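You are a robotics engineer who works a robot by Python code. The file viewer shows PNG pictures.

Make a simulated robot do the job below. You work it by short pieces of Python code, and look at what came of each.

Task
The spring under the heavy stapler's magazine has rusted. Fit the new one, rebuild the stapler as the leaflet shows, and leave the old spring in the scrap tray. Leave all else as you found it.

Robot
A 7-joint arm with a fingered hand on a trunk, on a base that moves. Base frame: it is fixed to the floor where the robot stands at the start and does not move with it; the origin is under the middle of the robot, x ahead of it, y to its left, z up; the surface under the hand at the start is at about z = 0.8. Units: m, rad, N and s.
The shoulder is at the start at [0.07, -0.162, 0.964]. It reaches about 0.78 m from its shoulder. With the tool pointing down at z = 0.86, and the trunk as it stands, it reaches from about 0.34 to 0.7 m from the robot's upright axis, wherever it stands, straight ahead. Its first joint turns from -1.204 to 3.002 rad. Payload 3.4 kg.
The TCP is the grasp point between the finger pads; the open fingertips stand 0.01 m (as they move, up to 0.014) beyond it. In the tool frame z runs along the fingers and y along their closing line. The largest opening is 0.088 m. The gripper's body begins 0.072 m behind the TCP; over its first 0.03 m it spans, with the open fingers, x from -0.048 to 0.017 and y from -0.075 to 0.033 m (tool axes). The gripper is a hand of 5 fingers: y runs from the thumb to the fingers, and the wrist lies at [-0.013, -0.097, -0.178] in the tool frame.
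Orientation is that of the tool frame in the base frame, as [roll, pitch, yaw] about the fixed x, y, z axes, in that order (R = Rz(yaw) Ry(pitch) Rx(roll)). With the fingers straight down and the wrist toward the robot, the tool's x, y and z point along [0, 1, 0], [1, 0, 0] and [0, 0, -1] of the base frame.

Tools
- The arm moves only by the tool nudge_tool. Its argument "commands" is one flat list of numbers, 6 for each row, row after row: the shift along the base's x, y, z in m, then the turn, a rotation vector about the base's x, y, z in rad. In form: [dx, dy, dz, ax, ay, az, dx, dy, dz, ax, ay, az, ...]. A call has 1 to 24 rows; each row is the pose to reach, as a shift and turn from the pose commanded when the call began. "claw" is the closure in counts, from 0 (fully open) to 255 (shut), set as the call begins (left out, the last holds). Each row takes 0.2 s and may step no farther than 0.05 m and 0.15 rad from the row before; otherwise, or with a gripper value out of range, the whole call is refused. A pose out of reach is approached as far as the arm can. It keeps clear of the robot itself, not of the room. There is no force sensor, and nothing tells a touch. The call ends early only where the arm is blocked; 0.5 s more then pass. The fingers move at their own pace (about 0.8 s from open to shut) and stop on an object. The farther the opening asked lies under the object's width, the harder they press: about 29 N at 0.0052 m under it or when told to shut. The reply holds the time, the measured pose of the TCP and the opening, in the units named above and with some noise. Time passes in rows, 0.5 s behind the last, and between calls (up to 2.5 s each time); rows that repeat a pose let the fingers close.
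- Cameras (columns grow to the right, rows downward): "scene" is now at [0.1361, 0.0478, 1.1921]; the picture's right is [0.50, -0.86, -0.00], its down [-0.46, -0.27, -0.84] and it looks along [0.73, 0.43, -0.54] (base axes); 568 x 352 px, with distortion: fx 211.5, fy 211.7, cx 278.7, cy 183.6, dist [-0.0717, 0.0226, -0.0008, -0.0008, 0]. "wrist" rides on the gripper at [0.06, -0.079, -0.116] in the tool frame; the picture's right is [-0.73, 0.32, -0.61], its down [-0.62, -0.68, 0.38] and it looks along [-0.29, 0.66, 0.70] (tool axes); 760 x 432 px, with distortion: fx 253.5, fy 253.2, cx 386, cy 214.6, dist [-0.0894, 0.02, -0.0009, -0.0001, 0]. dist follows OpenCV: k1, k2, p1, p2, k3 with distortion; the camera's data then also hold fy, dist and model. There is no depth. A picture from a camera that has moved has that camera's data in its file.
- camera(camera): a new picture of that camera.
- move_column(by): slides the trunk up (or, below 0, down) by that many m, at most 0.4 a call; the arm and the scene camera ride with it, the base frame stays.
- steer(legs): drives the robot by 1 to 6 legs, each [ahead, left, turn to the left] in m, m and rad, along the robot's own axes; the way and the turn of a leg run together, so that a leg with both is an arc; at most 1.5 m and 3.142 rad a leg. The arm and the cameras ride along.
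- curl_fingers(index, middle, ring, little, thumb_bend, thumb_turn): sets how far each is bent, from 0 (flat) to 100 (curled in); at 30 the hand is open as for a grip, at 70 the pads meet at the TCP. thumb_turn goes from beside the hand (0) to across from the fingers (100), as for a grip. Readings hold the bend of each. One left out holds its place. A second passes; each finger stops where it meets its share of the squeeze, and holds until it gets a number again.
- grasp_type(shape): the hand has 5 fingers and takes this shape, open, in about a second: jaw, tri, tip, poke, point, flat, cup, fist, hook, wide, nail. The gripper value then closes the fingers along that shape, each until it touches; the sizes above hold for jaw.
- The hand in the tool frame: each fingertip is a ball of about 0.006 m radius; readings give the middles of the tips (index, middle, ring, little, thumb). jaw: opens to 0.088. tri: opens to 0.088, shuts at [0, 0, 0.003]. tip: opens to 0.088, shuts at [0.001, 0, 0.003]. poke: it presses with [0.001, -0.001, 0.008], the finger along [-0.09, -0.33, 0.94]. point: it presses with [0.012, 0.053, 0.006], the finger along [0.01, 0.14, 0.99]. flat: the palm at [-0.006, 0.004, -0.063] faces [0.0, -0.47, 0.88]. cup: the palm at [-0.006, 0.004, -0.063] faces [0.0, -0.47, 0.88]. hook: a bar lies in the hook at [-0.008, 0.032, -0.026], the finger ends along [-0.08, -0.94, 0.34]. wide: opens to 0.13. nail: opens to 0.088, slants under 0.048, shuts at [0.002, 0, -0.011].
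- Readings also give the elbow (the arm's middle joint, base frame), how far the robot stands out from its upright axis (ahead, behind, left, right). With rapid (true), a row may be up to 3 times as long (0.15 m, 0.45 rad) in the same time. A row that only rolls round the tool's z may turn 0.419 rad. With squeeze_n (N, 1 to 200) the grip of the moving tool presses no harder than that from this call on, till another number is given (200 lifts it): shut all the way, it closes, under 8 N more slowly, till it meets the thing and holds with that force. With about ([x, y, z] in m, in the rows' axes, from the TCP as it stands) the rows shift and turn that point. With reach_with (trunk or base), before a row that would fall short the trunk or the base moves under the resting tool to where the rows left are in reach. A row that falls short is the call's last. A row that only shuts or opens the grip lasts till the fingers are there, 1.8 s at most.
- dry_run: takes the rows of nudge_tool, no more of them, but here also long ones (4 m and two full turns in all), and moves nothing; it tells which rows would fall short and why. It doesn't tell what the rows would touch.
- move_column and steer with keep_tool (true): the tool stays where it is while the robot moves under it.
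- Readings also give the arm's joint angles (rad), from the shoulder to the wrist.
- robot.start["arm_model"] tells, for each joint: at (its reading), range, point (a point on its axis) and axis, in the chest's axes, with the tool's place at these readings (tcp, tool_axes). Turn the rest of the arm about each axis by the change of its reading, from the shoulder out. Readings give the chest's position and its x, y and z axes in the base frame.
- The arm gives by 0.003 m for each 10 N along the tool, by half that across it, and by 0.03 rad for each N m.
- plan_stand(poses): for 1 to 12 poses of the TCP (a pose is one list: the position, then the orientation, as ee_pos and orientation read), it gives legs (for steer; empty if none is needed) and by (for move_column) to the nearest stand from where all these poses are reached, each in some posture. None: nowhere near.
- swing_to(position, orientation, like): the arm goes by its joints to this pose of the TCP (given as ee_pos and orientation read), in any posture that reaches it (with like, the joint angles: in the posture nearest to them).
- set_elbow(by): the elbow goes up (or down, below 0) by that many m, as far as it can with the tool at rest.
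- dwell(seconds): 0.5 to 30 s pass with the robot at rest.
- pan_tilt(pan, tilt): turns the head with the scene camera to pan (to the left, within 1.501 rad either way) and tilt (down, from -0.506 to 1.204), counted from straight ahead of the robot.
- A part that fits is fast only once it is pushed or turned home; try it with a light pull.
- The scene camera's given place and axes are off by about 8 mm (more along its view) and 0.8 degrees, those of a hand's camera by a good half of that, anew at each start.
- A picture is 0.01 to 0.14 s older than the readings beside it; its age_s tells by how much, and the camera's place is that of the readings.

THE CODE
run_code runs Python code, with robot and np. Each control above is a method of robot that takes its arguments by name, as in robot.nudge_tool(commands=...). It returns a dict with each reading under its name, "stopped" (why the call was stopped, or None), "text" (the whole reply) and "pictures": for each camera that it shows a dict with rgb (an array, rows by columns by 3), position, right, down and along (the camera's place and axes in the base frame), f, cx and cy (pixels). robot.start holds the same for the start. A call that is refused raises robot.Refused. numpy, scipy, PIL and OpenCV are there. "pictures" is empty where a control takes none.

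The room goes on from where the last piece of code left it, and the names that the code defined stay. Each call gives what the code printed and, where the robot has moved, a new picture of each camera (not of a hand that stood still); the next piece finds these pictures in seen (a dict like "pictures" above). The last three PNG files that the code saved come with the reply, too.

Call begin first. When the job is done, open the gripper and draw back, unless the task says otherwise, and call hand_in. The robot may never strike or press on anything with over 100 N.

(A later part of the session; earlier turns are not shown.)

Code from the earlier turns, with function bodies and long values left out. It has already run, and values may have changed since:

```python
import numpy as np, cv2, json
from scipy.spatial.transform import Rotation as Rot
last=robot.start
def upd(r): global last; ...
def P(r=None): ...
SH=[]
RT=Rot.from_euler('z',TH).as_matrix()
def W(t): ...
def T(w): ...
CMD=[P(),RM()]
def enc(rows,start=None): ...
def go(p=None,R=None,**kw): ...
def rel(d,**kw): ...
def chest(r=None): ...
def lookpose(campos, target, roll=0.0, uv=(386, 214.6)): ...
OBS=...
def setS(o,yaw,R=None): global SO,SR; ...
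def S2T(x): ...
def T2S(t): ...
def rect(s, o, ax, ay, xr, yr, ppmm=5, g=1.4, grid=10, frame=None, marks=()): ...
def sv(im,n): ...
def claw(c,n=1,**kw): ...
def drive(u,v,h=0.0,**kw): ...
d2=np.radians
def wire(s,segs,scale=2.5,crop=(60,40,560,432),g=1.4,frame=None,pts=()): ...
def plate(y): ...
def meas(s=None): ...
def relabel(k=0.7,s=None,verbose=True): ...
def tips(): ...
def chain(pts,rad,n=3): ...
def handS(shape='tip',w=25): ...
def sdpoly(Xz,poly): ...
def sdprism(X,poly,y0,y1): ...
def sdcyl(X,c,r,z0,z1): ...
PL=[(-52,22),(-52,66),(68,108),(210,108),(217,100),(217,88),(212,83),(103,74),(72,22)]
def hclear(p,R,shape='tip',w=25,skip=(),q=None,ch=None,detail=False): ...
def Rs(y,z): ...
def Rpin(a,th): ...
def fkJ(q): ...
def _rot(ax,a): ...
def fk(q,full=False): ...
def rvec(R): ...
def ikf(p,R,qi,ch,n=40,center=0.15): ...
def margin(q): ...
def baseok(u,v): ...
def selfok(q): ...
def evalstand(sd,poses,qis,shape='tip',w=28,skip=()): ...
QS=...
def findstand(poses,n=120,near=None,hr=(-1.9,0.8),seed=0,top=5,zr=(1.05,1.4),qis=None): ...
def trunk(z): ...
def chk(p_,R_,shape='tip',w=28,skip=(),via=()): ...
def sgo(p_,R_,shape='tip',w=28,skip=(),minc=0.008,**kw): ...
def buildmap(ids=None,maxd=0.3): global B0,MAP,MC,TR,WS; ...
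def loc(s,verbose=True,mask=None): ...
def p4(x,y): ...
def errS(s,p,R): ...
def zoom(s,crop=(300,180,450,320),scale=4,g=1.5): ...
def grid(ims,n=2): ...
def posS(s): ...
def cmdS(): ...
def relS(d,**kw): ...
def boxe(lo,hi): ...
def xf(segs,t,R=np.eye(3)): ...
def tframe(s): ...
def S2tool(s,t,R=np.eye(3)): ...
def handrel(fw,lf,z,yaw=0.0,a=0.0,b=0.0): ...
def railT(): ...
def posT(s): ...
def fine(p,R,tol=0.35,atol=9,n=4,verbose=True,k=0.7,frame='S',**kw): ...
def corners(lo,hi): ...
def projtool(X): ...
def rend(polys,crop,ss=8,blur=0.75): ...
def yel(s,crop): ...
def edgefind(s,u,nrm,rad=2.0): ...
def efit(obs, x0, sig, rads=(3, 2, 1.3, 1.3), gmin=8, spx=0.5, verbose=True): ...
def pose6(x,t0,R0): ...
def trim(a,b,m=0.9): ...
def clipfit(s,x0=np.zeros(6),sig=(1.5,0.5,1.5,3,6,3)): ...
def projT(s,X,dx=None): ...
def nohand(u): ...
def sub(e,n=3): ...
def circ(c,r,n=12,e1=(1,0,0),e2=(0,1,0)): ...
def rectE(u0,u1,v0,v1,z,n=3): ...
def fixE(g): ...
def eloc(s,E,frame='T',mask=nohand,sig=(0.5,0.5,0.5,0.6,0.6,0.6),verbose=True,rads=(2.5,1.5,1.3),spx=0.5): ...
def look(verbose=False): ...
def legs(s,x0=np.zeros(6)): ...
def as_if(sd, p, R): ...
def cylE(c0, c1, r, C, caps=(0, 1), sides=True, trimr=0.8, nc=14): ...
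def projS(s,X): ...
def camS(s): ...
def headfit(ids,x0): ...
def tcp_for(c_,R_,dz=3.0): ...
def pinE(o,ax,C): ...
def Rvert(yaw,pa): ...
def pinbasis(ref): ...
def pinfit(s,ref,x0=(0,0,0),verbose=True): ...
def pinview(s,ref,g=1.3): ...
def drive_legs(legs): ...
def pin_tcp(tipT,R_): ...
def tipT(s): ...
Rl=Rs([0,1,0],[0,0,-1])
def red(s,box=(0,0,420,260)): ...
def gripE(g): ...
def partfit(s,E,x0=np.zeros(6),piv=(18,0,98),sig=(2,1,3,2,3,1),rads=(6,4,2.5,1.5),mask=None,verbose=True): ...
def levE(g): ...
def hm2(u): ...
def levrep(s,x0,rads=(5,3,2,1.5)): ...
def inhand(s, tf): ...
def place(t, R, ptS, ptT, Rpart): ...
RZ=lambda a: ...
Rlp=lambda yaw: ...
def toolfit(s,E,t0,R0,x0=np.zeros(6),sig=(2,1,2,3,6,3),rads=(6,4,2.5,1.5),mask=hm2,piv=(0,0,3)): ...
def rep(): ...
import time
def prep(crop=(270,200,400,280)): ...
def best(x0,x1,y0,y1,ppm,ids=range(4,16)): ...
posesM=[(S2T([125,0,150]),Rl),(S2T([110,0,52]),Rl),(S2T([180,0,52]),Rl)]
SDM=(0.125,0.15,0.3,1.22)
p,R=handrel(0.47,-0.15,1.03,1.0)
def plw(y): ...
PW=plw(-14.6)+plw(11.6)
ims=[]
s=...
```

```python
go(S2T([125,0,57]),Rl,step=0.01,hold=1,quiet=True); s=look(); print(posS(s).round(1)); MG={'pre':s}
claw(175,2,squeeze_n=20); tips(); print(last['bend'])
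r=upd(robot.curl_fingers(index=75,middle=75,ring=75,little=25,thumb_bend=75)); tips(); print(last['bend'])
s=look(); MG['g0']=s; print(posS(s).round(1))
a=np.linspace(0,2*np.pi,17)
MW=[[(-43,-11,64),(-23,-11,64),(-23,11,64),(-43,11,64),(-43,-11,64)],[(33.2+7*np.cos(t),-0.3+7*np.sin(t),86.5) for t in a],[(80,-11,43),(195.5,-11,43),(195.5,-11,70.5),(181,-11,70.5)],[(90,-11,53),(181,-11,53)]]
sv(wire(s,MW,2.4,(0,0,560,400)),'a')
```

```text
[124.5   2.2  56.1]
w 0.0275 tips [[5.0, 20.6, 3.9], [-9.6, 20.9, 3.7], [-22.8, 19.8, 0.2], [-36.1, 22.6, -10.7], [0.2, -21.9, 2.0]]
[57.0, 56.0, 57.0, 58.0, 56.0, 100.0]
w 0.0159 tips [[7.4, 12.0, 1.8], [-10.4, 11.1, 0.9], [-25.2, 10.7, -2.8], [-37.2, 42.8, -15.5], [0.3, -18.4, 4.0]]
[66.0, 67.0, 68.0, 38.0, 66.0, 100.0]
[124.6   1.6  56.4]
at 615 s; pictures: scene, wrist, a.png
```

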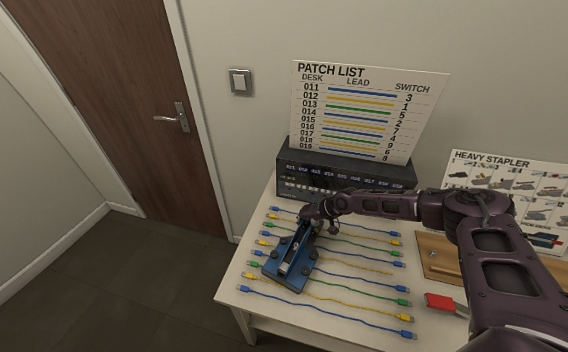

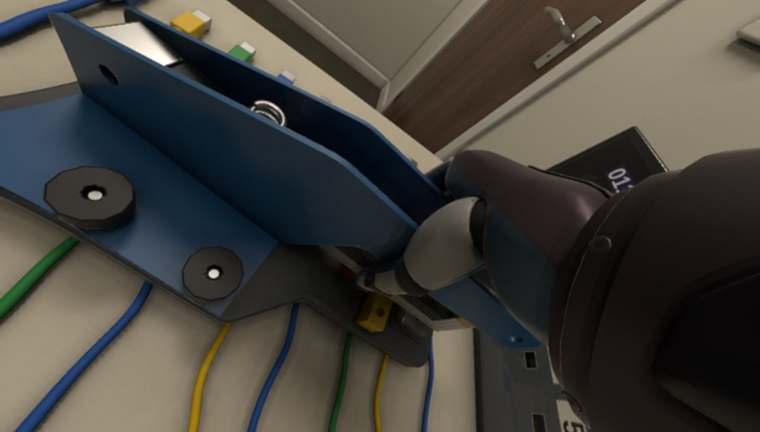

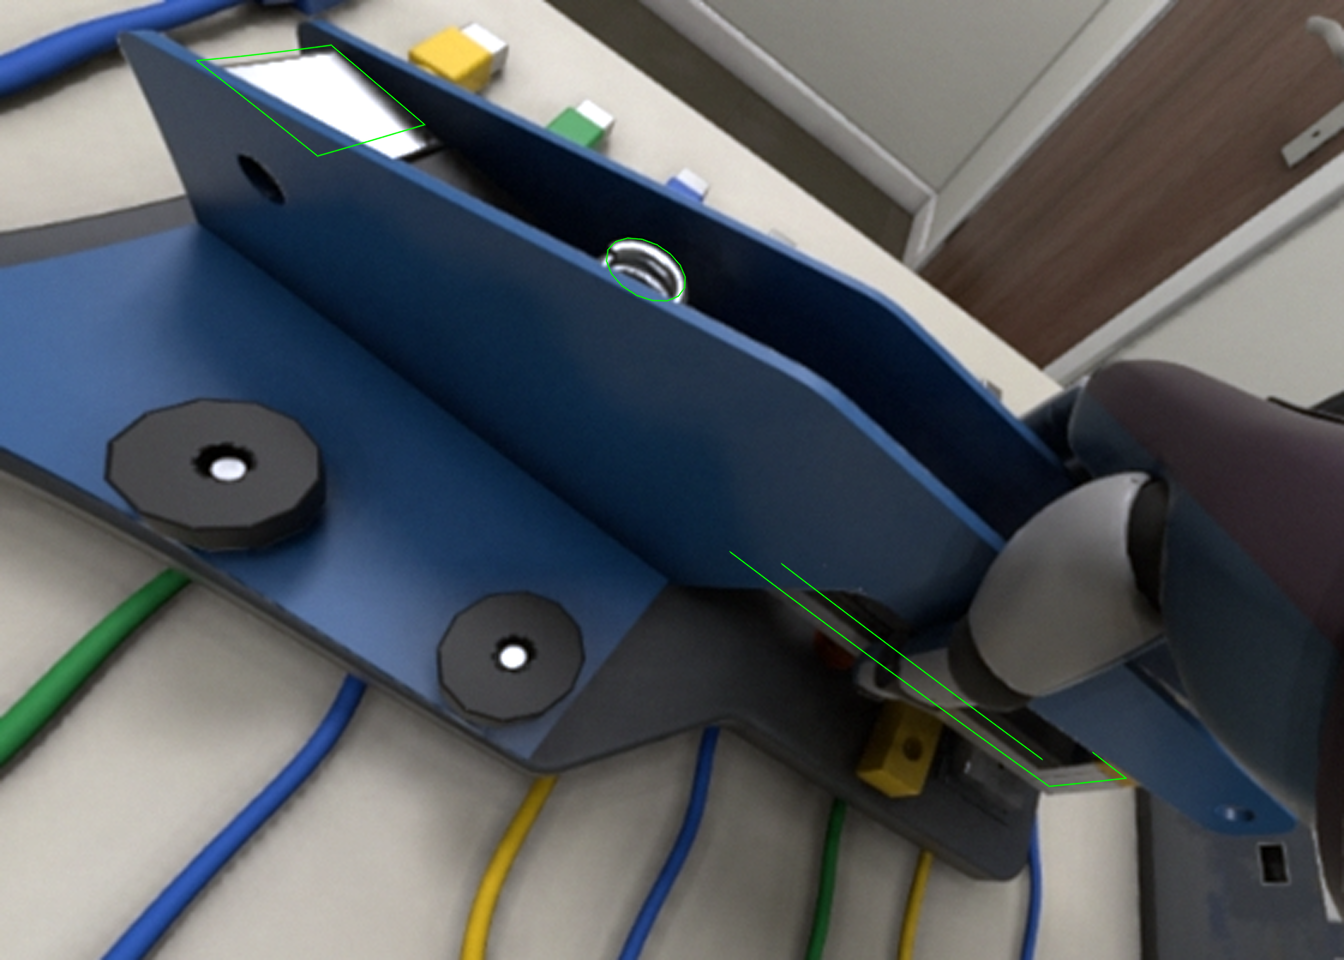

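```python
claw(130,2); tips()
def Rlean(lean,pitch=0):
    R=Rs([0,np.cos(d2(lean)),-np.sin(d2(lean))],[0,-np.sin(d2(lean)),-np.cos(d2(lean))])
    return SR@Rot.from_euler('y',d2(pitch)).as_matrix()@SR.T@R
Rm=Rlean(3)
go(S2T([125,0,58]),Rm,hold=1,quiet=True)
for z in (56,54.5,53,51.5):
    go(S2T([125,0,z]),Rm,step=0.01,hold=1,quiet=True); s=look(); print(s['id'],s['n'],posS(s).round(1),cmdS().round(1),T2S(T(P())).round(1),errS(s,T(CMD[0]),Rm)[1].round(0))
tips()
```

```text
w 0.0444 tips [[5.0, 27.8, 2.8], [-9.3, 28.6, 3.7], [-23.9, 28.2, -0.2], [-36.4, 31.0, -10.9], [0.0, -28.6, 3.0]]
273 4 [125.7   2.   54.4] [125.   0.  56.] [124.6   2.6  53.7] [-0.  2. -1.]
274 4 [125.1   1.   54.2] [125.    0.   54.5] [124.3   1.9  54. ] [-1.  2. -2.]
275 2 [125.4   0.3  52.1] [125.   0.  53.] [125.1   0.7  52.7] [ 0.  3. -1.]
276 3 [125.4  -0.   52.5] [125.    0.   51.5] [124.9   0.2  52.2] [ 3.  0. -1.]
w 0.0442 tips [[5.0, 27.8, 2.8], [-9.3, 28.6, 3.7], [-23.9, 28.2, -0.2], [-36.0, 29.4, -10.5], [0.3, -28.9, 3.1]]
at 621 s; pictures: scene, wrist
```

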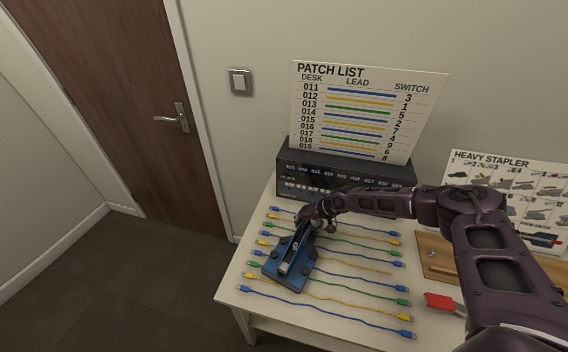

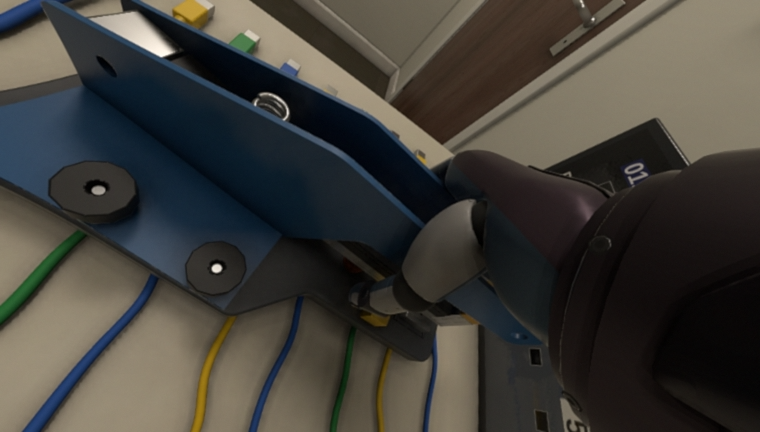

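```python
go(S2T([125,0,53]),Rm,step=0.01,hold=1,quiet=True)
claw(255,3,squeeze_n=20); tips(); print(last['bend'])
upd(robot.curl_fingers(little=30)); tips(); print(last['bend'])
s=look(); MG['g0']=s; print(posS(s).round(1))
ims=[wire(s,MW,1.6,(0,0,560,400))]
relS([0,0,4],step=0.002,hold=1,quiet=True); s=look(); print(posS(s).round(1),cmdS().round(1)); tips()
ims.append(wire(s,MW,1.6,(0,0,560,400))); sv(grid(ims,2),'a')
```

```text
w 0.0179 tips [[5.5, 15.9, 3.1], [-8.7, 16.0, 2.6], [-23.4, 16.2, -0.3], [-35.9, 21.5, -10.9], [0.7, -14.0, 1.2]]
[61.0, 61.0, 61.0, 57.0, 63.0, 100.0]
w 0.0154 tips [[5.2, 16.7, 4.5], [-9.3, 16.8, 2.9], [-23.0, 17.0, -0.6], [-35.7, 37.1, -12.8], [0.3, -12.5, 1.6]]
[60.0, 60.0, 61.0, 45.0, 63.0, 100.0]
[125.   -1.9  53. ]
[125.   -1.7  52.8] [125.   0.  57.]
w 0.0154 tips [[5.2, 16.7, 4.5], [-9.2, 16.9, 3.5], [-23.0, 17.0, -0.6], [-35.6, 39.2, -13.2], [0.3, -12.5, 1.6]]
at 626 s; pictures: scene, wrist, a.png
```

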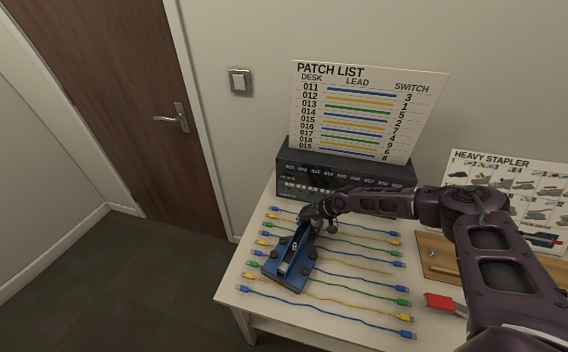

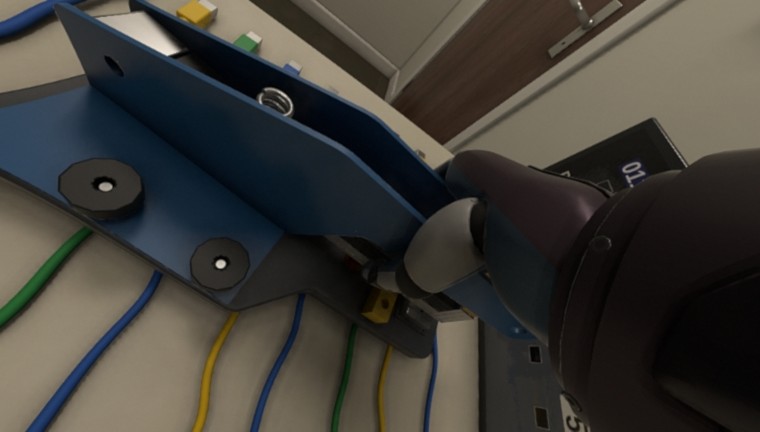

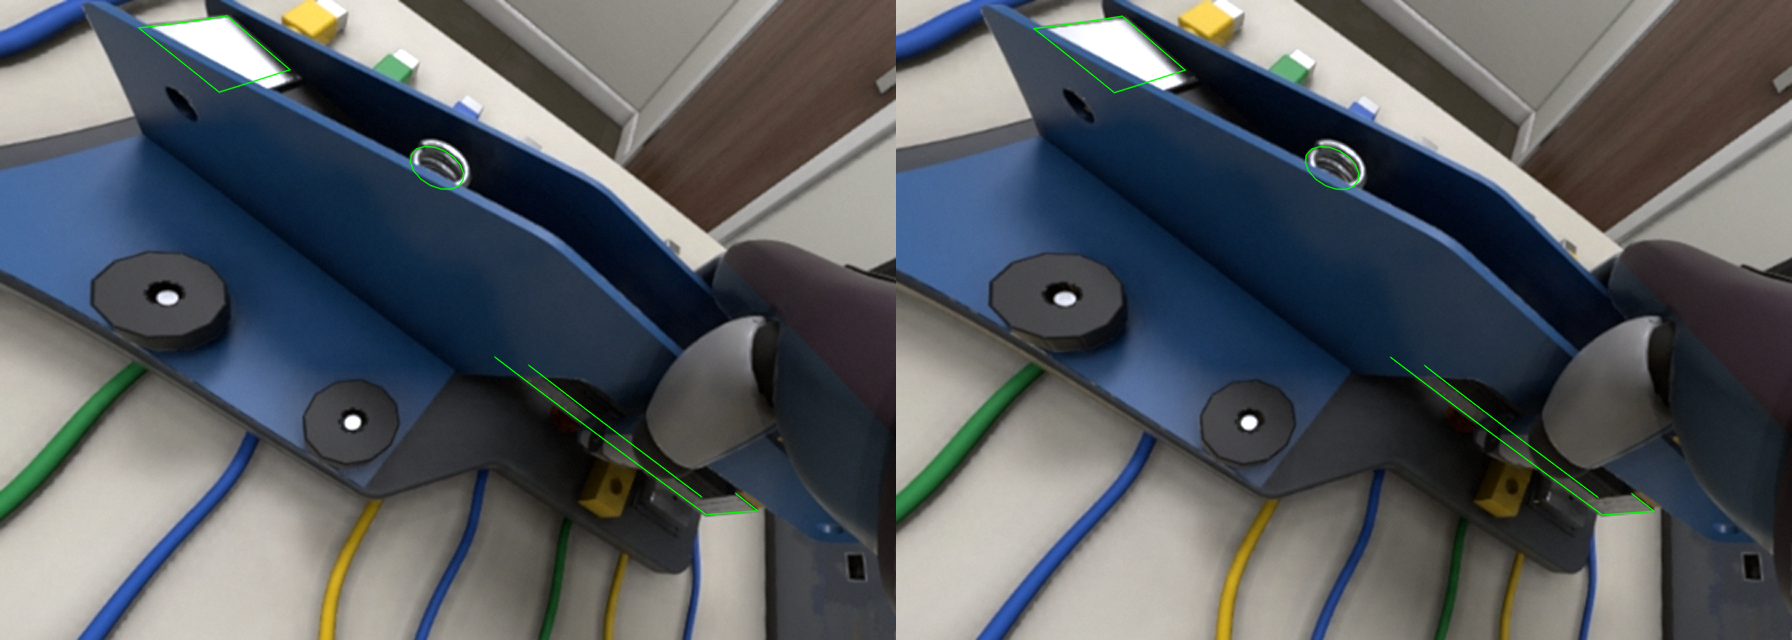

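```python
ims=[]
for k in range(2):
    relS([0,0,2],step=0.002,hold=1,quiet=True); s=look(); print(posS(s).round(1),cmdS().round(1)); tips()
    ims.append(wire(s,MW,1.6,(0,0,560,400)))
sv(grid(ims,2),'a')
```

```text
[124.4  -0.6  55.3] [125.   0.  59.]
w 0.0154 tips [[5.2, 16.7, 4.5], [-9.2, 16.9, 3.5], [-23.0, 17.0, -0.6], [-35.8, 40.2, -13.3], [-0.2, -12.7, 2.9]]
[125.1  -0.7  56.4] [125.   0.  61.]
w 0.0154 tips [[5.2, 16.7, 4.5], [-9.2, 16.9, 3.5], [-23.0, 17.0, -0.6], [-35.8, 40.2, -13.3], [-0.2, -12.7, 2.9]]
at 628 s; pictures: scene, wrist, a.png
```

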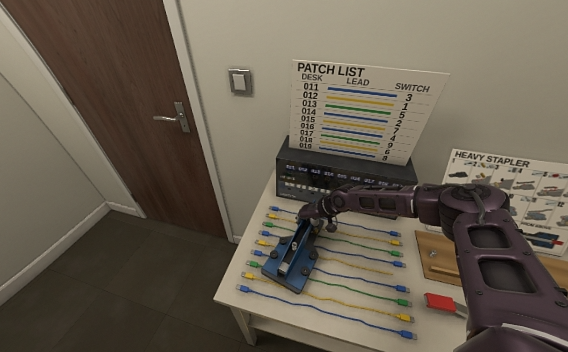

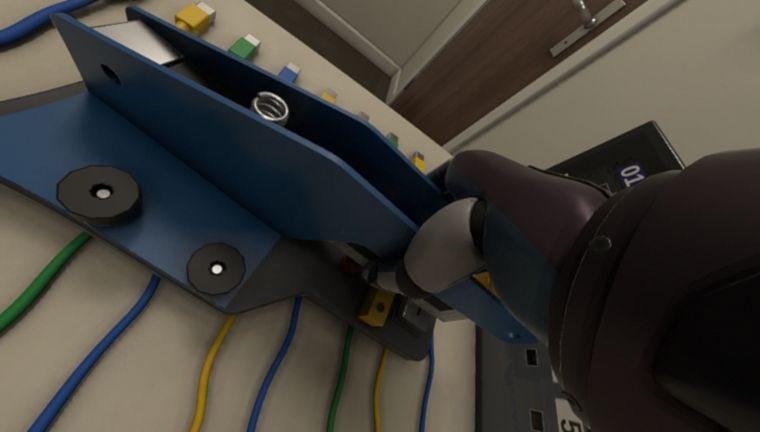

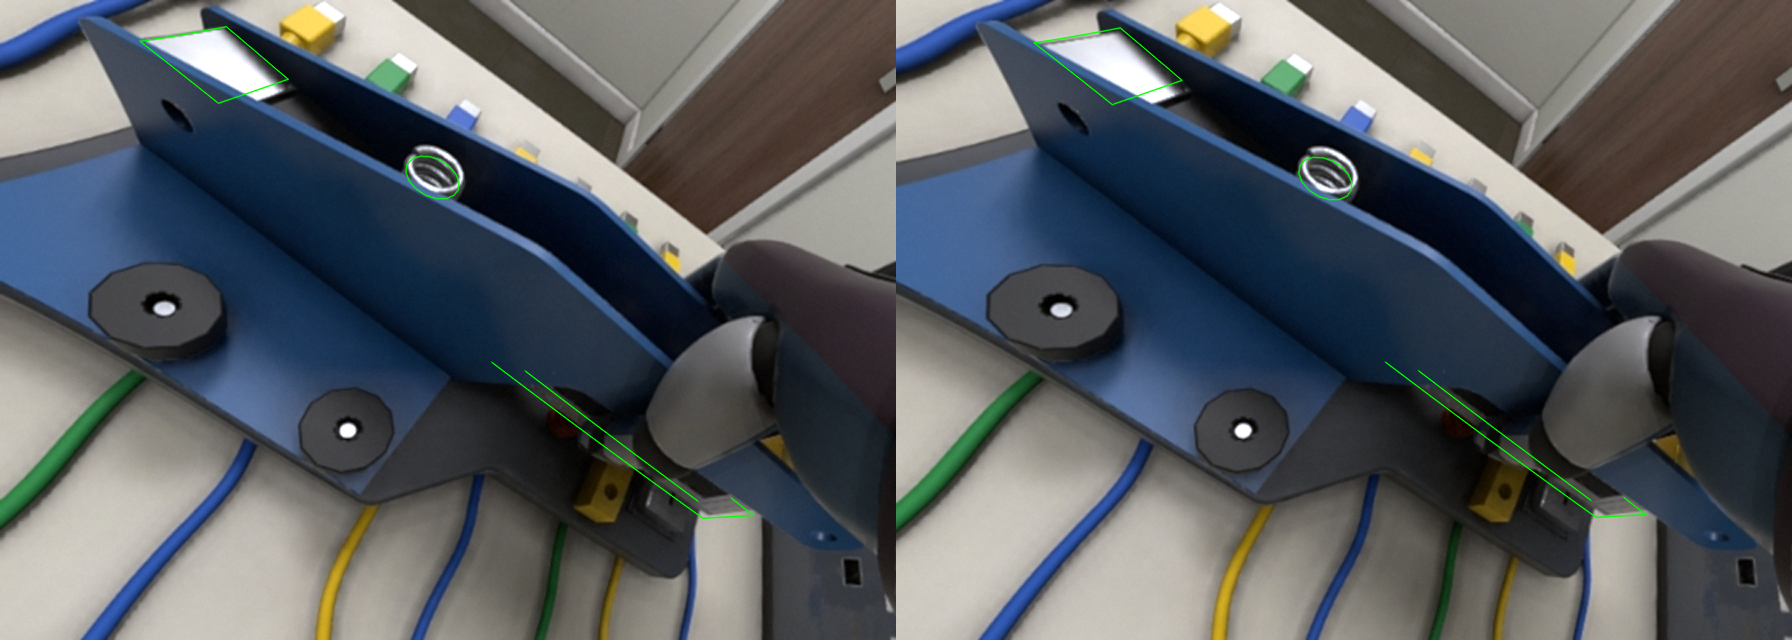

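```python
def magE(g):
    xr,xf_,zt,yl,xn,zb,yr=g
    return np.array([[(xr,-4,zt),(xr,9,zt)],[(xr+2,yl,zt),(xf_-2,yl,zt)],[(xf_,-1,zt),(xf_,9,zt)],
        [(xn,yr,zb+1.5),(xn,yr,zb+18)],[(172,yr,zb),(xn-1.5,yr,zb)],[(97,yr,zb),(112,yr,zb)]],float)
g0=[-42.5,-20,64,10.5,195.5,43,-11]
ids=[268,269,270,273,274,275,276]
gM=efit([(SH[i],(lambda s:lambda g:projS(s,magE(g).reshape(-1,3)).reshape(-1,2,2))(SH[i]),None) for i in ids],g0,[2,2,0.3,1,1.5,1,0.3],rads=(4,3,2,1.5))
ME=magE(gM)
def mtf(x,X):
    # x=(shift x, lift at x=-33, lift at x=190, y)
    X=np.array(X,float); th=np.arcsin((x[2]-x[1])/223.); c,s_=np.cos(th),np.sin(th); dx,dz=X[...,0]+33,X[...,2]-43
    return np.stack([-33+x[0]+c*dx-s_*dz,X[...,1]+x[3],43+x[1]+s_*dx+c*dz],-1)
def magfit(s,x0,E=None,rads=(6,4,2.5,1.5),sig=(2,4,4,0.3)):
    E=ME if E is None else E
    return efit([(s,lambda x:projS(s,mtf(x,E).reshape(-1,3)).reshape(-1,2,2),None)],x0,sig,rads=rads,verbose=False)
def mview(s,x,sc=1.6,crop=(0,0,560,400)): return wire(s,list(mtf(x,ME))+[mtf(x,MW[1])],sc,crop)
x=np.zeros(4)
for i in range(270,len(SH)):
    x=magfit(SH[i],x); print(i,x.round(1),posS(SH[i]).round(1))
xm=x
sv(grid([mview(SH[276],np.zeros(4)),mview(SH[-1],x)]),'a')
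```

```text
fit [-41.59 -18.66  63.92  11.24 197.67  40.7  -11.74] sd [0.27 0.22 0.27 0.23 0.47 0.47 0.24] n 689 med 0.38
270 [-0.3 -0.2  0.6  0.2] [124.9   1.8  53. ]
271 [-0.4 -0.7  0.4  0.8] [124.5   2.2  56.1]
272 [-0.6 -0.9 -2.1  0.2] [124.6   1.6  56.4]
273 [ 0.1  0.  -0.4  0.3] [125.7   2.   54.4]
274 [-0.4  0.6  0.1 -0.5] [125.1   1.   54.2]
275 [-0.2  0.7  0.3 -0.4] [125.4   0.3  52.1]
276 [ 0.  -0.1 -0.1 -0.3] [125.4  -0.   52.5]
277 [-0.8  0.4  0.4  0.5] [125.   -1.9  53. ]
278 [-0.9 -0.2  0.   0.9] [125.   -1.7  52.8]
279 [-3.2 -2.6  5.2  1.4] [124.4  -0.6  55.3]
280 [-2.5 -2.9  6.6  1.4] [125.1  -0.7  56.4]
at 628 s; pictures: a.png
```

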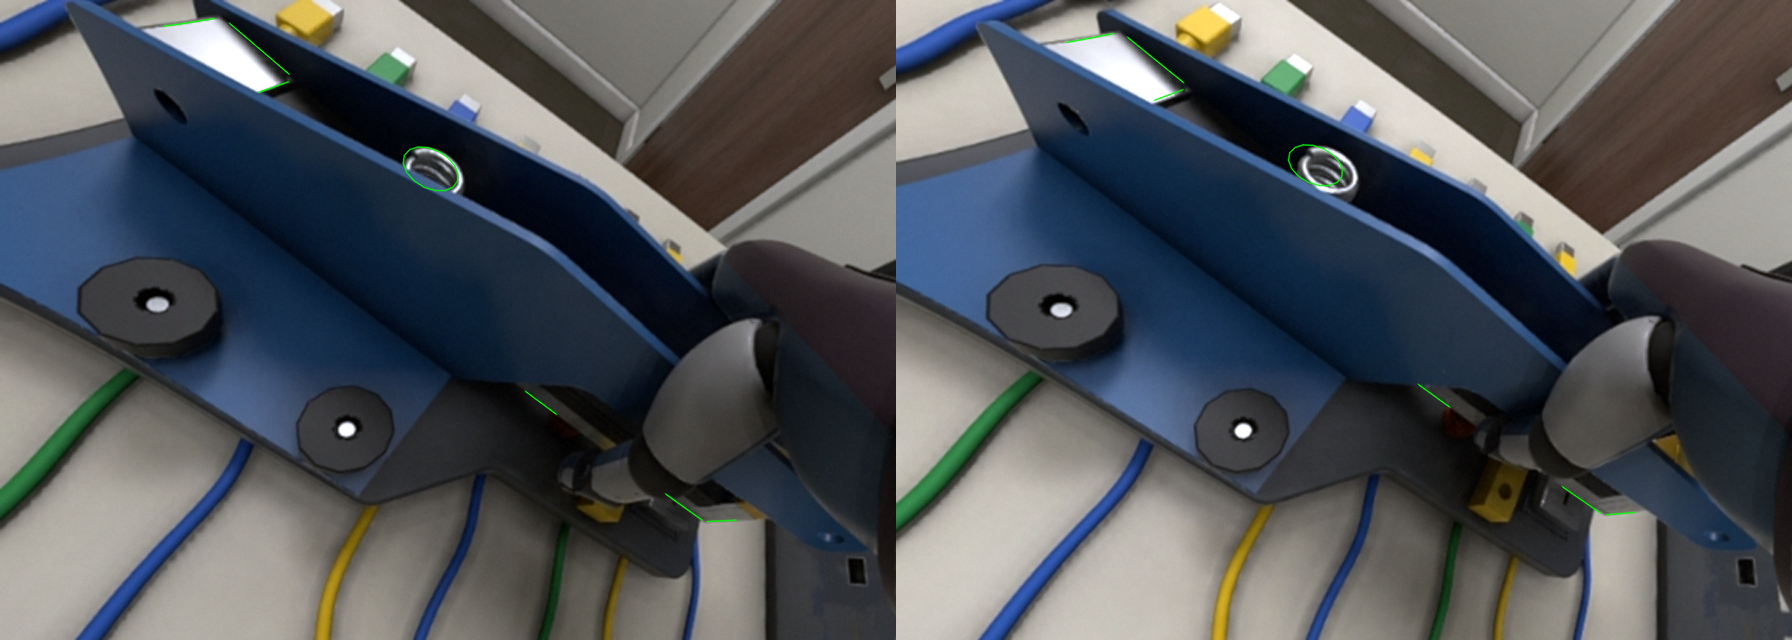

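```python
ims=[]
for z,pt in ((62,2),(64,4.5)):
    go(S2T([125,-0.5,z]),Rlean(2,pt),step=0.002,astep=0.015,hold=1,quiet=True); s=look(); print(posS(s).round(1),cmdS().round(1),errS(s,T(CMD[0]),Rlean(2,pt))[1].round(0)); tips()
    ims.append(mview(s,np.zeros(4)))
sv(grid(ims,2),'a')
```

```text
[125.1  -0.2  57.8] [125.   -0.5  62. ] [-4. -1.  1.]
w 0.0154 tips [[5.2, 16.7, 4.5], [-9.2, 16.9, 3.5], [-23.0, 17.0, -0.6], [-35.8, 40.2, -13.3], [-0.6, -13.0, 2.3]]
[124.5  -0.6  59.5] [125.   -0.5  64. ] [ 0. -4.  3.]
w 0.0155 tips [[5.2, 16.7, 4.5], [-9.2, 16.9, 3.5], [-23.0, 17.0, -0.6], [-35.8, 40.2, -13.3], [-0.6, -13.0, 2.3]]
at 631 s; pictures: scene, wrist, a.png
```

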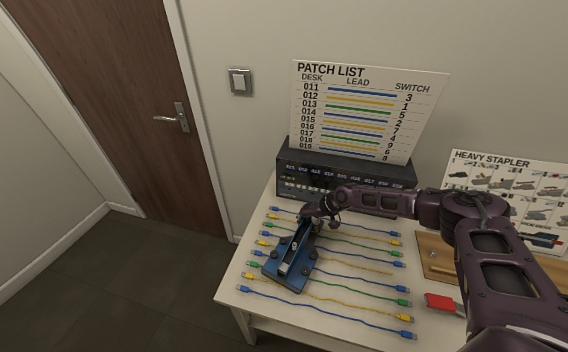

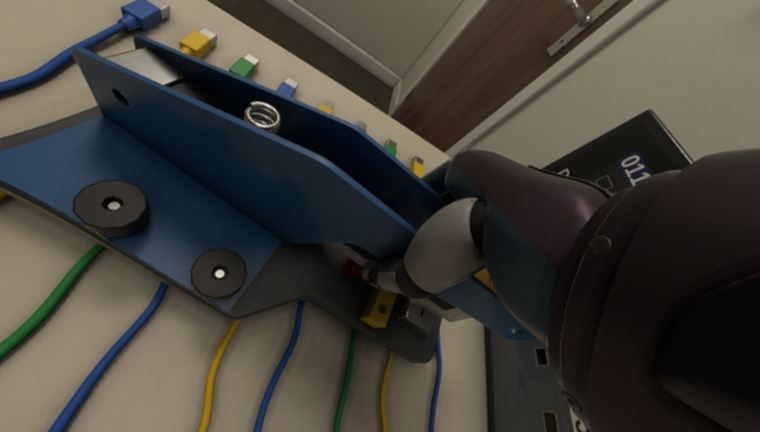

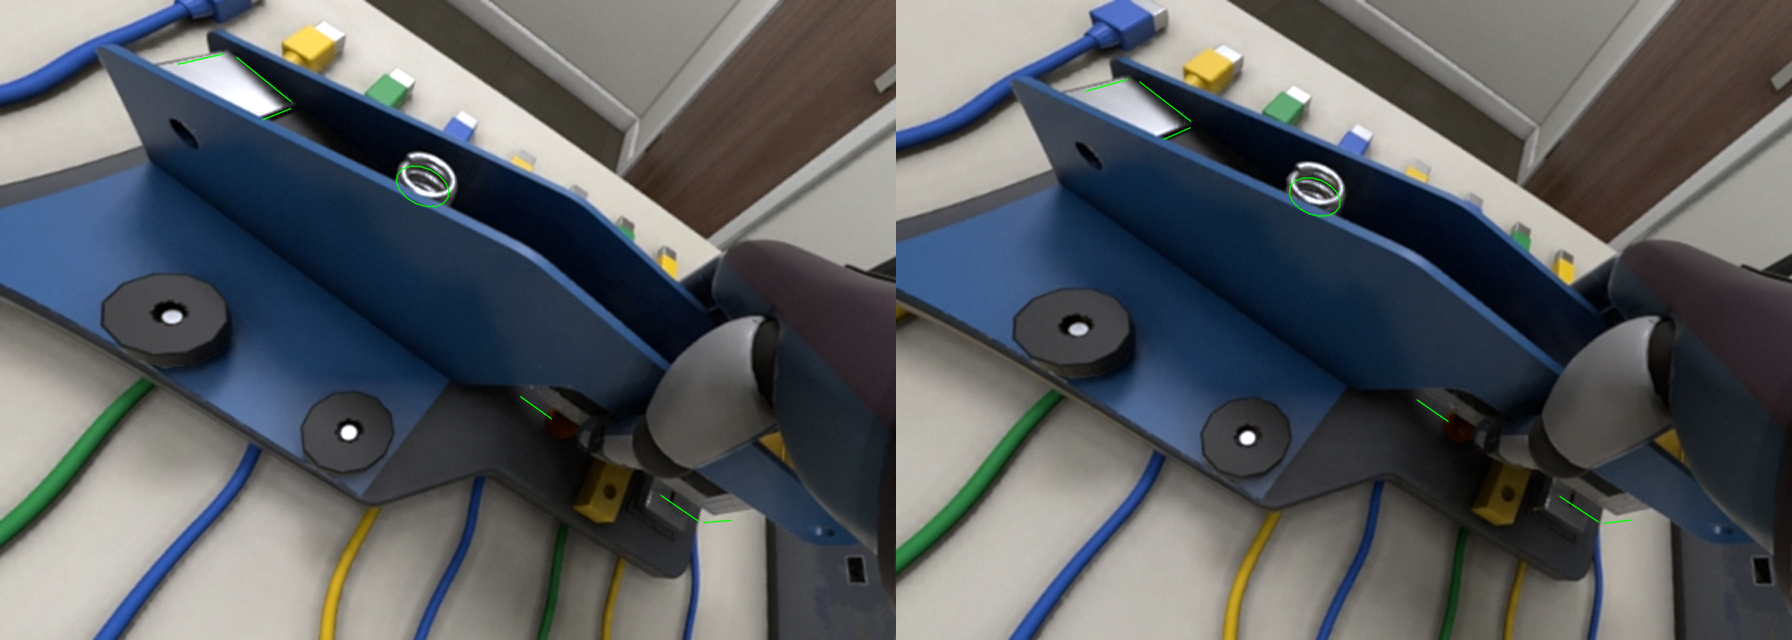

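```python
wps=[]
for k,(dx,pt) in enumerate([(1,5),(-1,5.5),(1.5,6),(-1.5,6.5),(1,7),(-1,7.5),(0,8)]):
    wps+= [(W(S2T([125+dx,-0.5,64.5])),RT@Rlean(2,pt))]*2
r=upd(robot.nudge_tool(commands=enc(wps))); CMD[0],CMD[1]=wps[-1]
s=look(); print(r['stopped'],posS(s).round(1),cmdS().round(1),errS(s,T(CMD[0]),Rlean(2,8))[1].round(0)); tips()
sv(mview(s,np.zeros(4),2.2),'a')
```

```text
None [124.5  -0.6  60.7] [125.   -0.5  64.5] [0. 2. 0.]
w 0.0153 tips [[4.8, 16.1, 4.1], [-8.9, 16.7, 3.1], [-23.0, 17.0, -0.6], [-35.8, 40.2, -13.3], [-0.6, -13.0, 2.3]]
at 633 s; pictures: scene, wrist, a.png
```

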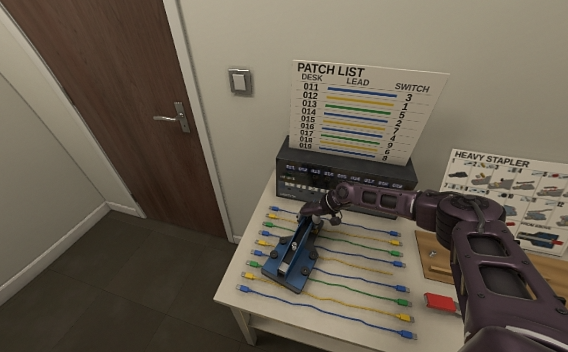

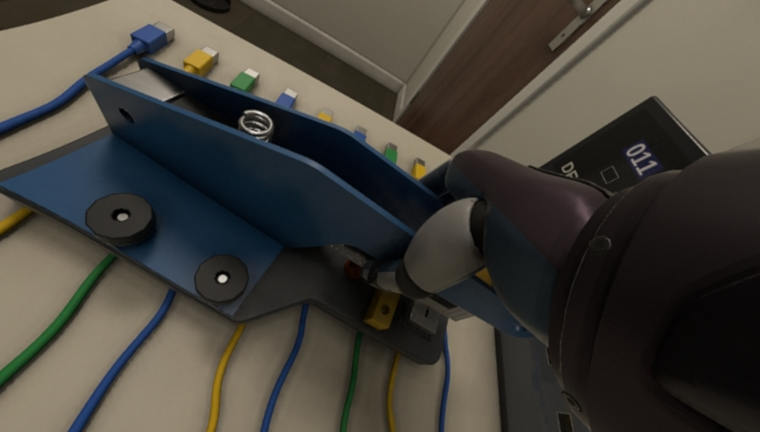

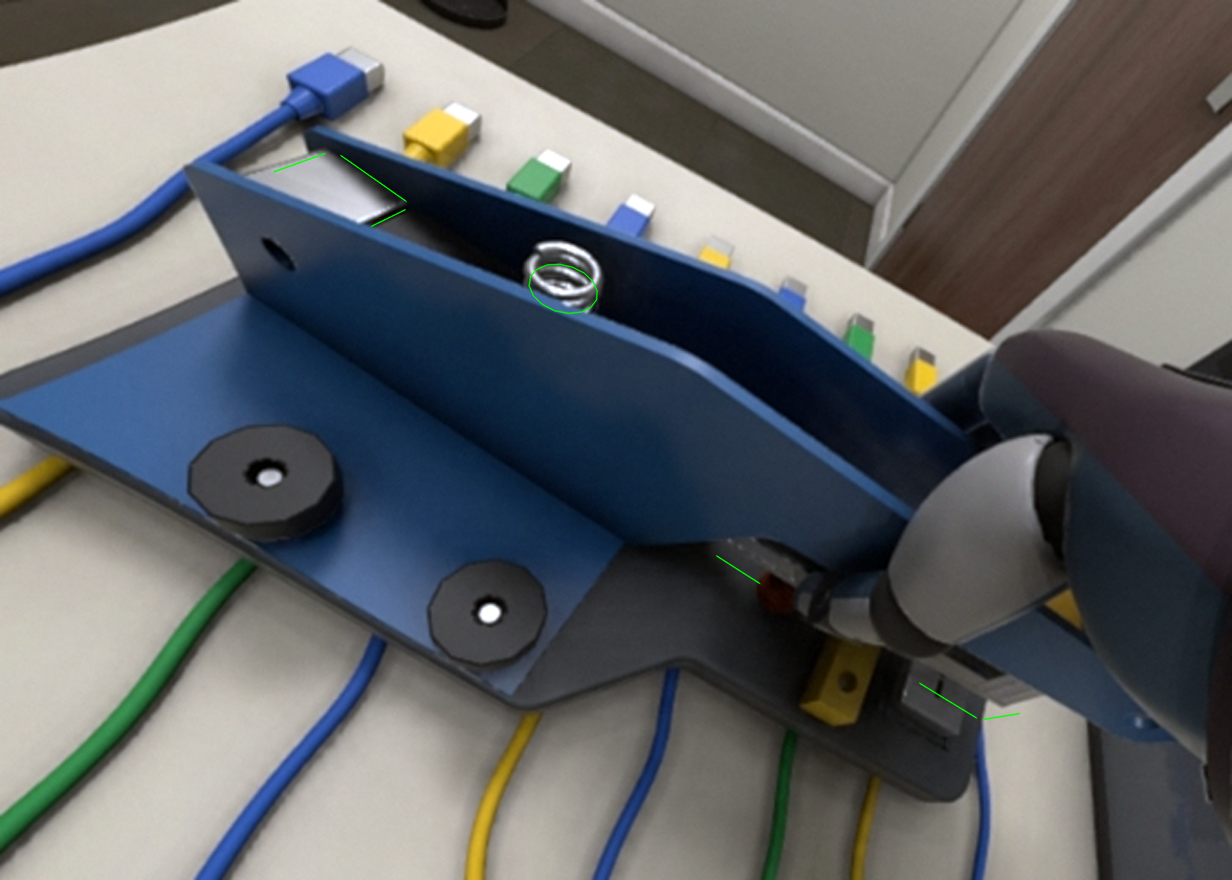

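```python
go(S2T([125,-0.5,61]),Rlean(2,4),step=0.002,astep=0.02,quiet=True)
go(S2T([125,-0.5,55]),Rlean(3,0),step=0.002,astep=0.02,hold=1,quiet=True); s=look(); print(posS(s).round(1)); ims=[mview(s,np.zeros(4))]
claw(120,3); s=look(); print(posS(s).round(1)); ims.append(mview(s,np.zeros(4))); print(magfit(s,np.zeros(4)).round(1))
go(S2T([125,0,70]),Rl,step=0.01,quiet=True); go(S2T([125,0,150]),Rl,step=0.02)
sv(grid(ims,2),'a')
def Rrear(beta,yaw=0,roll=0):
    b=d2(beta); R=Rs([-np.sin(b),0,-np.cos(b)],[np.cos(b),0,-np.sin(b)])
    return SR@Rot.from_euler('z',d2(yaw)).as_matrix()@SR.T@R@Rot.from_euler('z',d2(roll)).as_matrix()
for b in (0,10,20):
    R=Rrear(b); p=tcp_for([-34,0,53.5],R); print(b,hclear(p,R,'tip',33,skip=('mag',),detail=True),hclear(p,R,'tip',17,skip=('mag',),detail=True),hclear(tcp_for([-134,0,50],R),R,'tip',33,skip=('mag',),detail=True))
```

```text
[124.7  -1.4  53.8]
[124.4   1.4  52.6]
[-1.  -1.   3.8  0.3]
at T [0.6766 0.2105 0.9482] err mm(T) [ 0.9  2.  -1.8] ang [-0.003 -0.002  0.   ] w 0.0466 q [1.623, 0.745, -2.002, 1.578, 1.812, -0.552, -0.326]
0 {'base': np.float64(-4.9), 'plR': np.float64(2.1), 'plugs': np.float64(2.8), 'plL': np.float64(2.9)} {'base': np.float64(-1.1), 'plR': np.float64(2.1), 'plL': np.float64(2.9), 'plugs': np.float64(7.1)} {'plugs': np.float64(8.3), 'table': np.float64(12.9), 'base': np.float64(67.1), 'plL': np.float64(76.8)}
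10 {'base': np.float64(-0.2), 'plR': np.float64(2.9), 'plL': np.float64(3.0), 'plugs': np.float64(8.5)} {'plR': np.float64(2.5), 'plL': np.float64(3.0), 'base': np.float64(5.1), 'plugs': np.float64(12.7)} {'plugs': np.float64(10.3), 'table': np.float64(17.4), 'base': np.float64(71.1), 'plL': np.float64(73.1)}
20 {'plL': np.float64(1.9), 'base': np.float64(3.1), 'plR': np.float64(3.4), 'plugs': np.float64(12.1)} {'plL': np.float64(1.9), 'plR': np.float64(3.3), 'base': np.float64(10.4), 'plugs': np.float64(18.9)} {'plugs': np.float64(13.2), 'table': np.float64(20.6), 'plL': np.float64(69.1), 'plR': np.float64(69.1)}
at 640 s; pictures: scene, wrist, a.png
```

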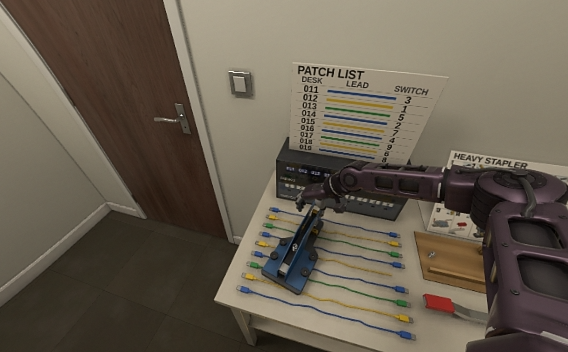

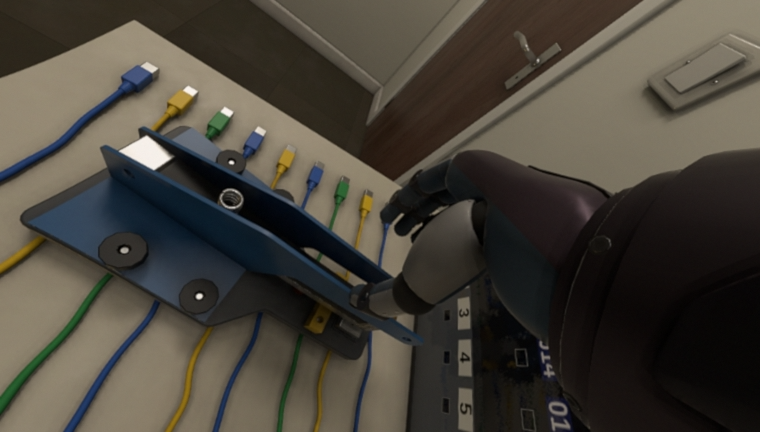

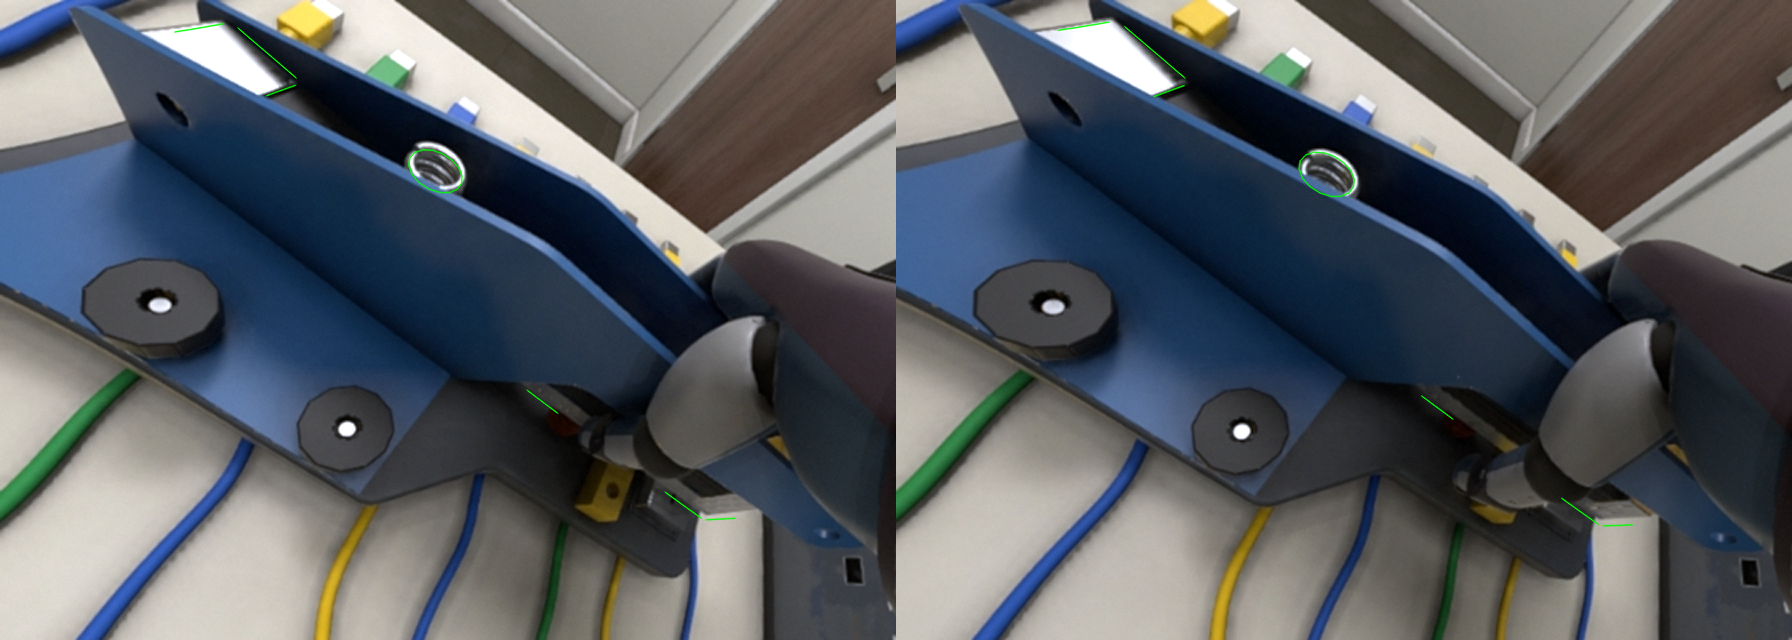

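```python
print(OBS)
for s in SH[:80]:
    if s['cam']=='wrist':
        C=T2S(T(s['position']))
        if np.linalg.norm(C-[126,0,35])<260 and C[2]<150: print(s['id'],C.round(0),s.get('robot x, y, heading'),s.get('joint angles'))
```

```text
{'table': ([0.41, -1.6, 0.76], [1.1, 0.42, 0.803]), 'panel': ([0.84, -0.12, 0.8], [1.1, 0.37, 0.97]), 'leaf': ([0.83, -0.65, 0.8], [1.1, -0.22, 1.07]), 'stapler': ([0.44, 0.15, 0.8], [0.78, 0.32, 0.94]), 'board': ([0.62, -0.55, 0.8], [0.82, -0.17, 0.83]), 'list': ([0.89, -0.12, 0.8], [1.1, 0.37, 1.35]), 'wall': ([1.0, -2, 0], [1.2, 2, 2])}
47 [ 141. -191.  110.] [0.0251, 0.1797, 0.319] [1.124, 0.534, -1.457, 1.005, 0.168, 0.702, 0.131]
at 640 s; pictures: none, as the robot has not moved
```

```python
def fview(camS_,tgtS,shape='fist',uvs=((200,200),(150,260),(250,130),(120,160),(250,330)),minc=0.012,w=25,top=3):
    qc=np.array(last['joint angles']); ch=chest(); out=[]
    for uv in uvs:
        for ro in np.arange(-3.1,3.1,0.25):
            p_,R_=lookpose(S2T(camS_),S2T(tgtS),ro,uv=uv)
            if hclear(p_,R_,shape,w)[0]<minc: continue
            cm,mm,q=chk(p_,R_,shape,w)
            if mm<0.1: continue
            out.append((np.linalg.norm(q-qc)+(0.35-min(mm,0.35))*6+(2 if cm[0]<minc else 0),p_,R_,q,ro,uv,cm,mm))
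    out.sort(key=lambda x:x[0])
    for o in out[:top]: print(camS_,T2S(o[1]).round(0),o[3].round(2),round(o[4],2),o[5],o[6],round(o[7],2))
    return out
upd(robot.grasp_type(shape='fist'))
rel([0,-0.03,0.05])
t0=time.time(); o=fview([115,-110,55],[126,0,38]); print(time.time()-t0)
```

```text
at T [0.675  0.1787 0.9982] err mm(T) [-0.7  0.1 -1.8] ang [-0.003 -0.002  0.   ] w 0.0 q [1.712, 0.864, -1.95, 1.662, 1.857, -0.677, -0.36]
0.20055365562438965
at 642 s; pictures: scene, wrist
```

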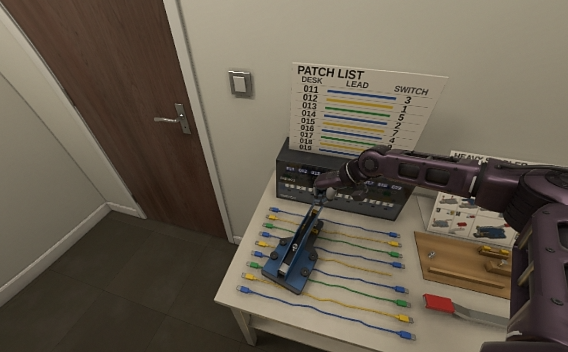

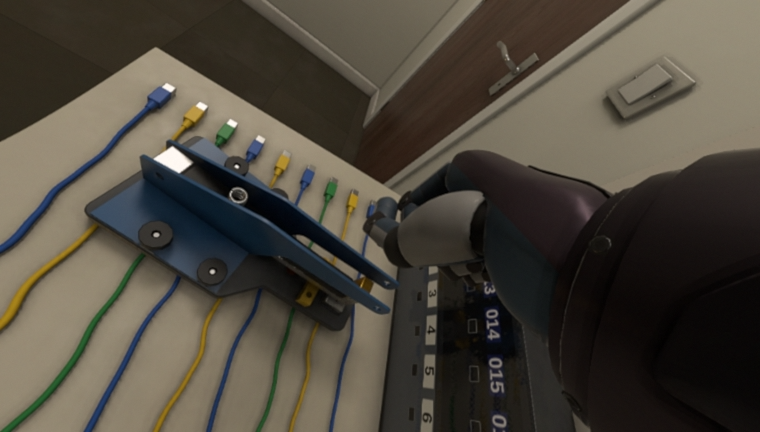

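```python
for c in ([115,-130,65],[100,-150,70],[130,-160,70],[80,-150,70],[110,-170,80],[110,-130,85]):
    o=fview(c,[126,0,38],top=2,minc=0.01)
```

```text
[115, -130, 65] [193. -14. 137.] [ 0.85  0.82 -1.54  1.22  0.93  0.92 -0.41] -1.35 (120, 160) (np.float64(0.016513755534527517), 'plugs') 0.49
[115, -130, 65] [168.  -9. 151.] [ 0.69  0.82 -1.25  1.29  0.59  0.87 -0.48] -1.6 (120, 160) (np.float64(0.014522179334227302), 'plugs') 0.55
[100, -150, 70] [232. -64.  72.] [ 0.93  0.84 -1.8   1.2   1.51  0.85 -0.07] -0.6 (120, 160) (np.float64(0.02938982867462317), 'plR') 0.56
[100, -150, 70] [151. -15. 133.] [ 0.81  0.91 -1.47  1.43  0.71  0.72 -0.56] -1.6 (200, 200) (np.float64(0.010804110685107306), 'plR') 0.58
[130, -160, 70] [ 65. -24. 116.] [ 0.97  0.94 -1.76  1.49  0.29  0.83 -1.23] -2.6 (200, 200) (np.float64(0.012401992851522856), 'plR') 0.55
[130, -160, 70] [ 50. -28.  99.] [ 0.81  0.94 -1.56  1.51  0.03  0.75 -1.31] -2.85 (200, 200) (np.float64(0.01594823090078711), 'plR') 0.52
[80, -150, 70] [197. -47.  91.] [ 0.6   0.87 -1.22  1.34  0.99  0.62 -0.14] -0.85 (200, 200) (np.float64(0.020435863734588545), 'plR') 0.57
[80, -150, 70] [144. -28. 146.] [ 0.8   0.92 -1.53  1.42  0.86  0.92 -0.49] -1.35 (150, 260) (np.float64(0.021000719539320388), 'plugs') 0.49
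[110, -170, 80] [201. -43.  99.] [ 0.87  0.95 -1.5   1.41  0.91  0.46 -0.42] -1.35 (250, 130) (np.float64(0.015509006767924882), 'plR') 0.57
[110, -170, 80] [128. -26. 142.] [ 1.22  0.93 -2.08  1.5   0.92  0.9  -0.87] -1.85 (200, 200) (np.float64(0.023722364596387102), 'plR') 0.47
[110, -130, 85] [238. -48.  44.] [ 0.89  0.81 -1.62  1.17  1.48  0.49  0.04] -0.35 (120, 160) (np.float64(0.01102087916184685), 'plR') 0.61
[110, -130, 85] [232. -57.  17.] [ 0.77  0.8  -1.44  1.15  1.45  0.33  0.19] -0.1 (120, 160) (np.float64(0.010037108959350734), 'plugs') 0.6
at 642 s; pictures: none, as the robot has not moved
```

```python
SV=[]
for c in ([100,-150,70],[115,-130,65]):
    o=fview(c,[126,0,38],top=0,minc=0.012)[0]; print(o[6],o[7])
    sgo(o[1],o[2],'fist',hold=1); s=look(); SV.append(s['id']); print(s['id'],s['n'])
ims=[rect(SH[i],[0,y,0],[1,0,0],[0,0,1],(70,225),(10,110),7,g=2.0) for i,y in((SV[1],-11),(47,-11))]
sv(np.vstack(ims),'a')
```

```text
(np.float64(0.02938982867462317), 'plR') 0.5633863984089341
at T [0.7628 0.1206 0.8684] err mm(T) [ 0.4  1.1 -3.1] ang [-0.004  0.006 -0.002] w 0.0 q [0.974, 0.826, -1.885, 1.204, 1.566, 0.881, -0.084]
286 83
(np.float64(0.014260537191145992), 'plugs') 0.5507150842525914
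at T [0.7778 0.1428 0.8356] err mm(T) [ 0.6  1.3 -2.7] ang [-0.001  0.003  0.   ] w 0.0 q [0.979, 0.686, -1.932, 0.963, 1.484, 0.798, 0.314]
287 37
at 646 s; pictures: scene, wrist, a.png
```

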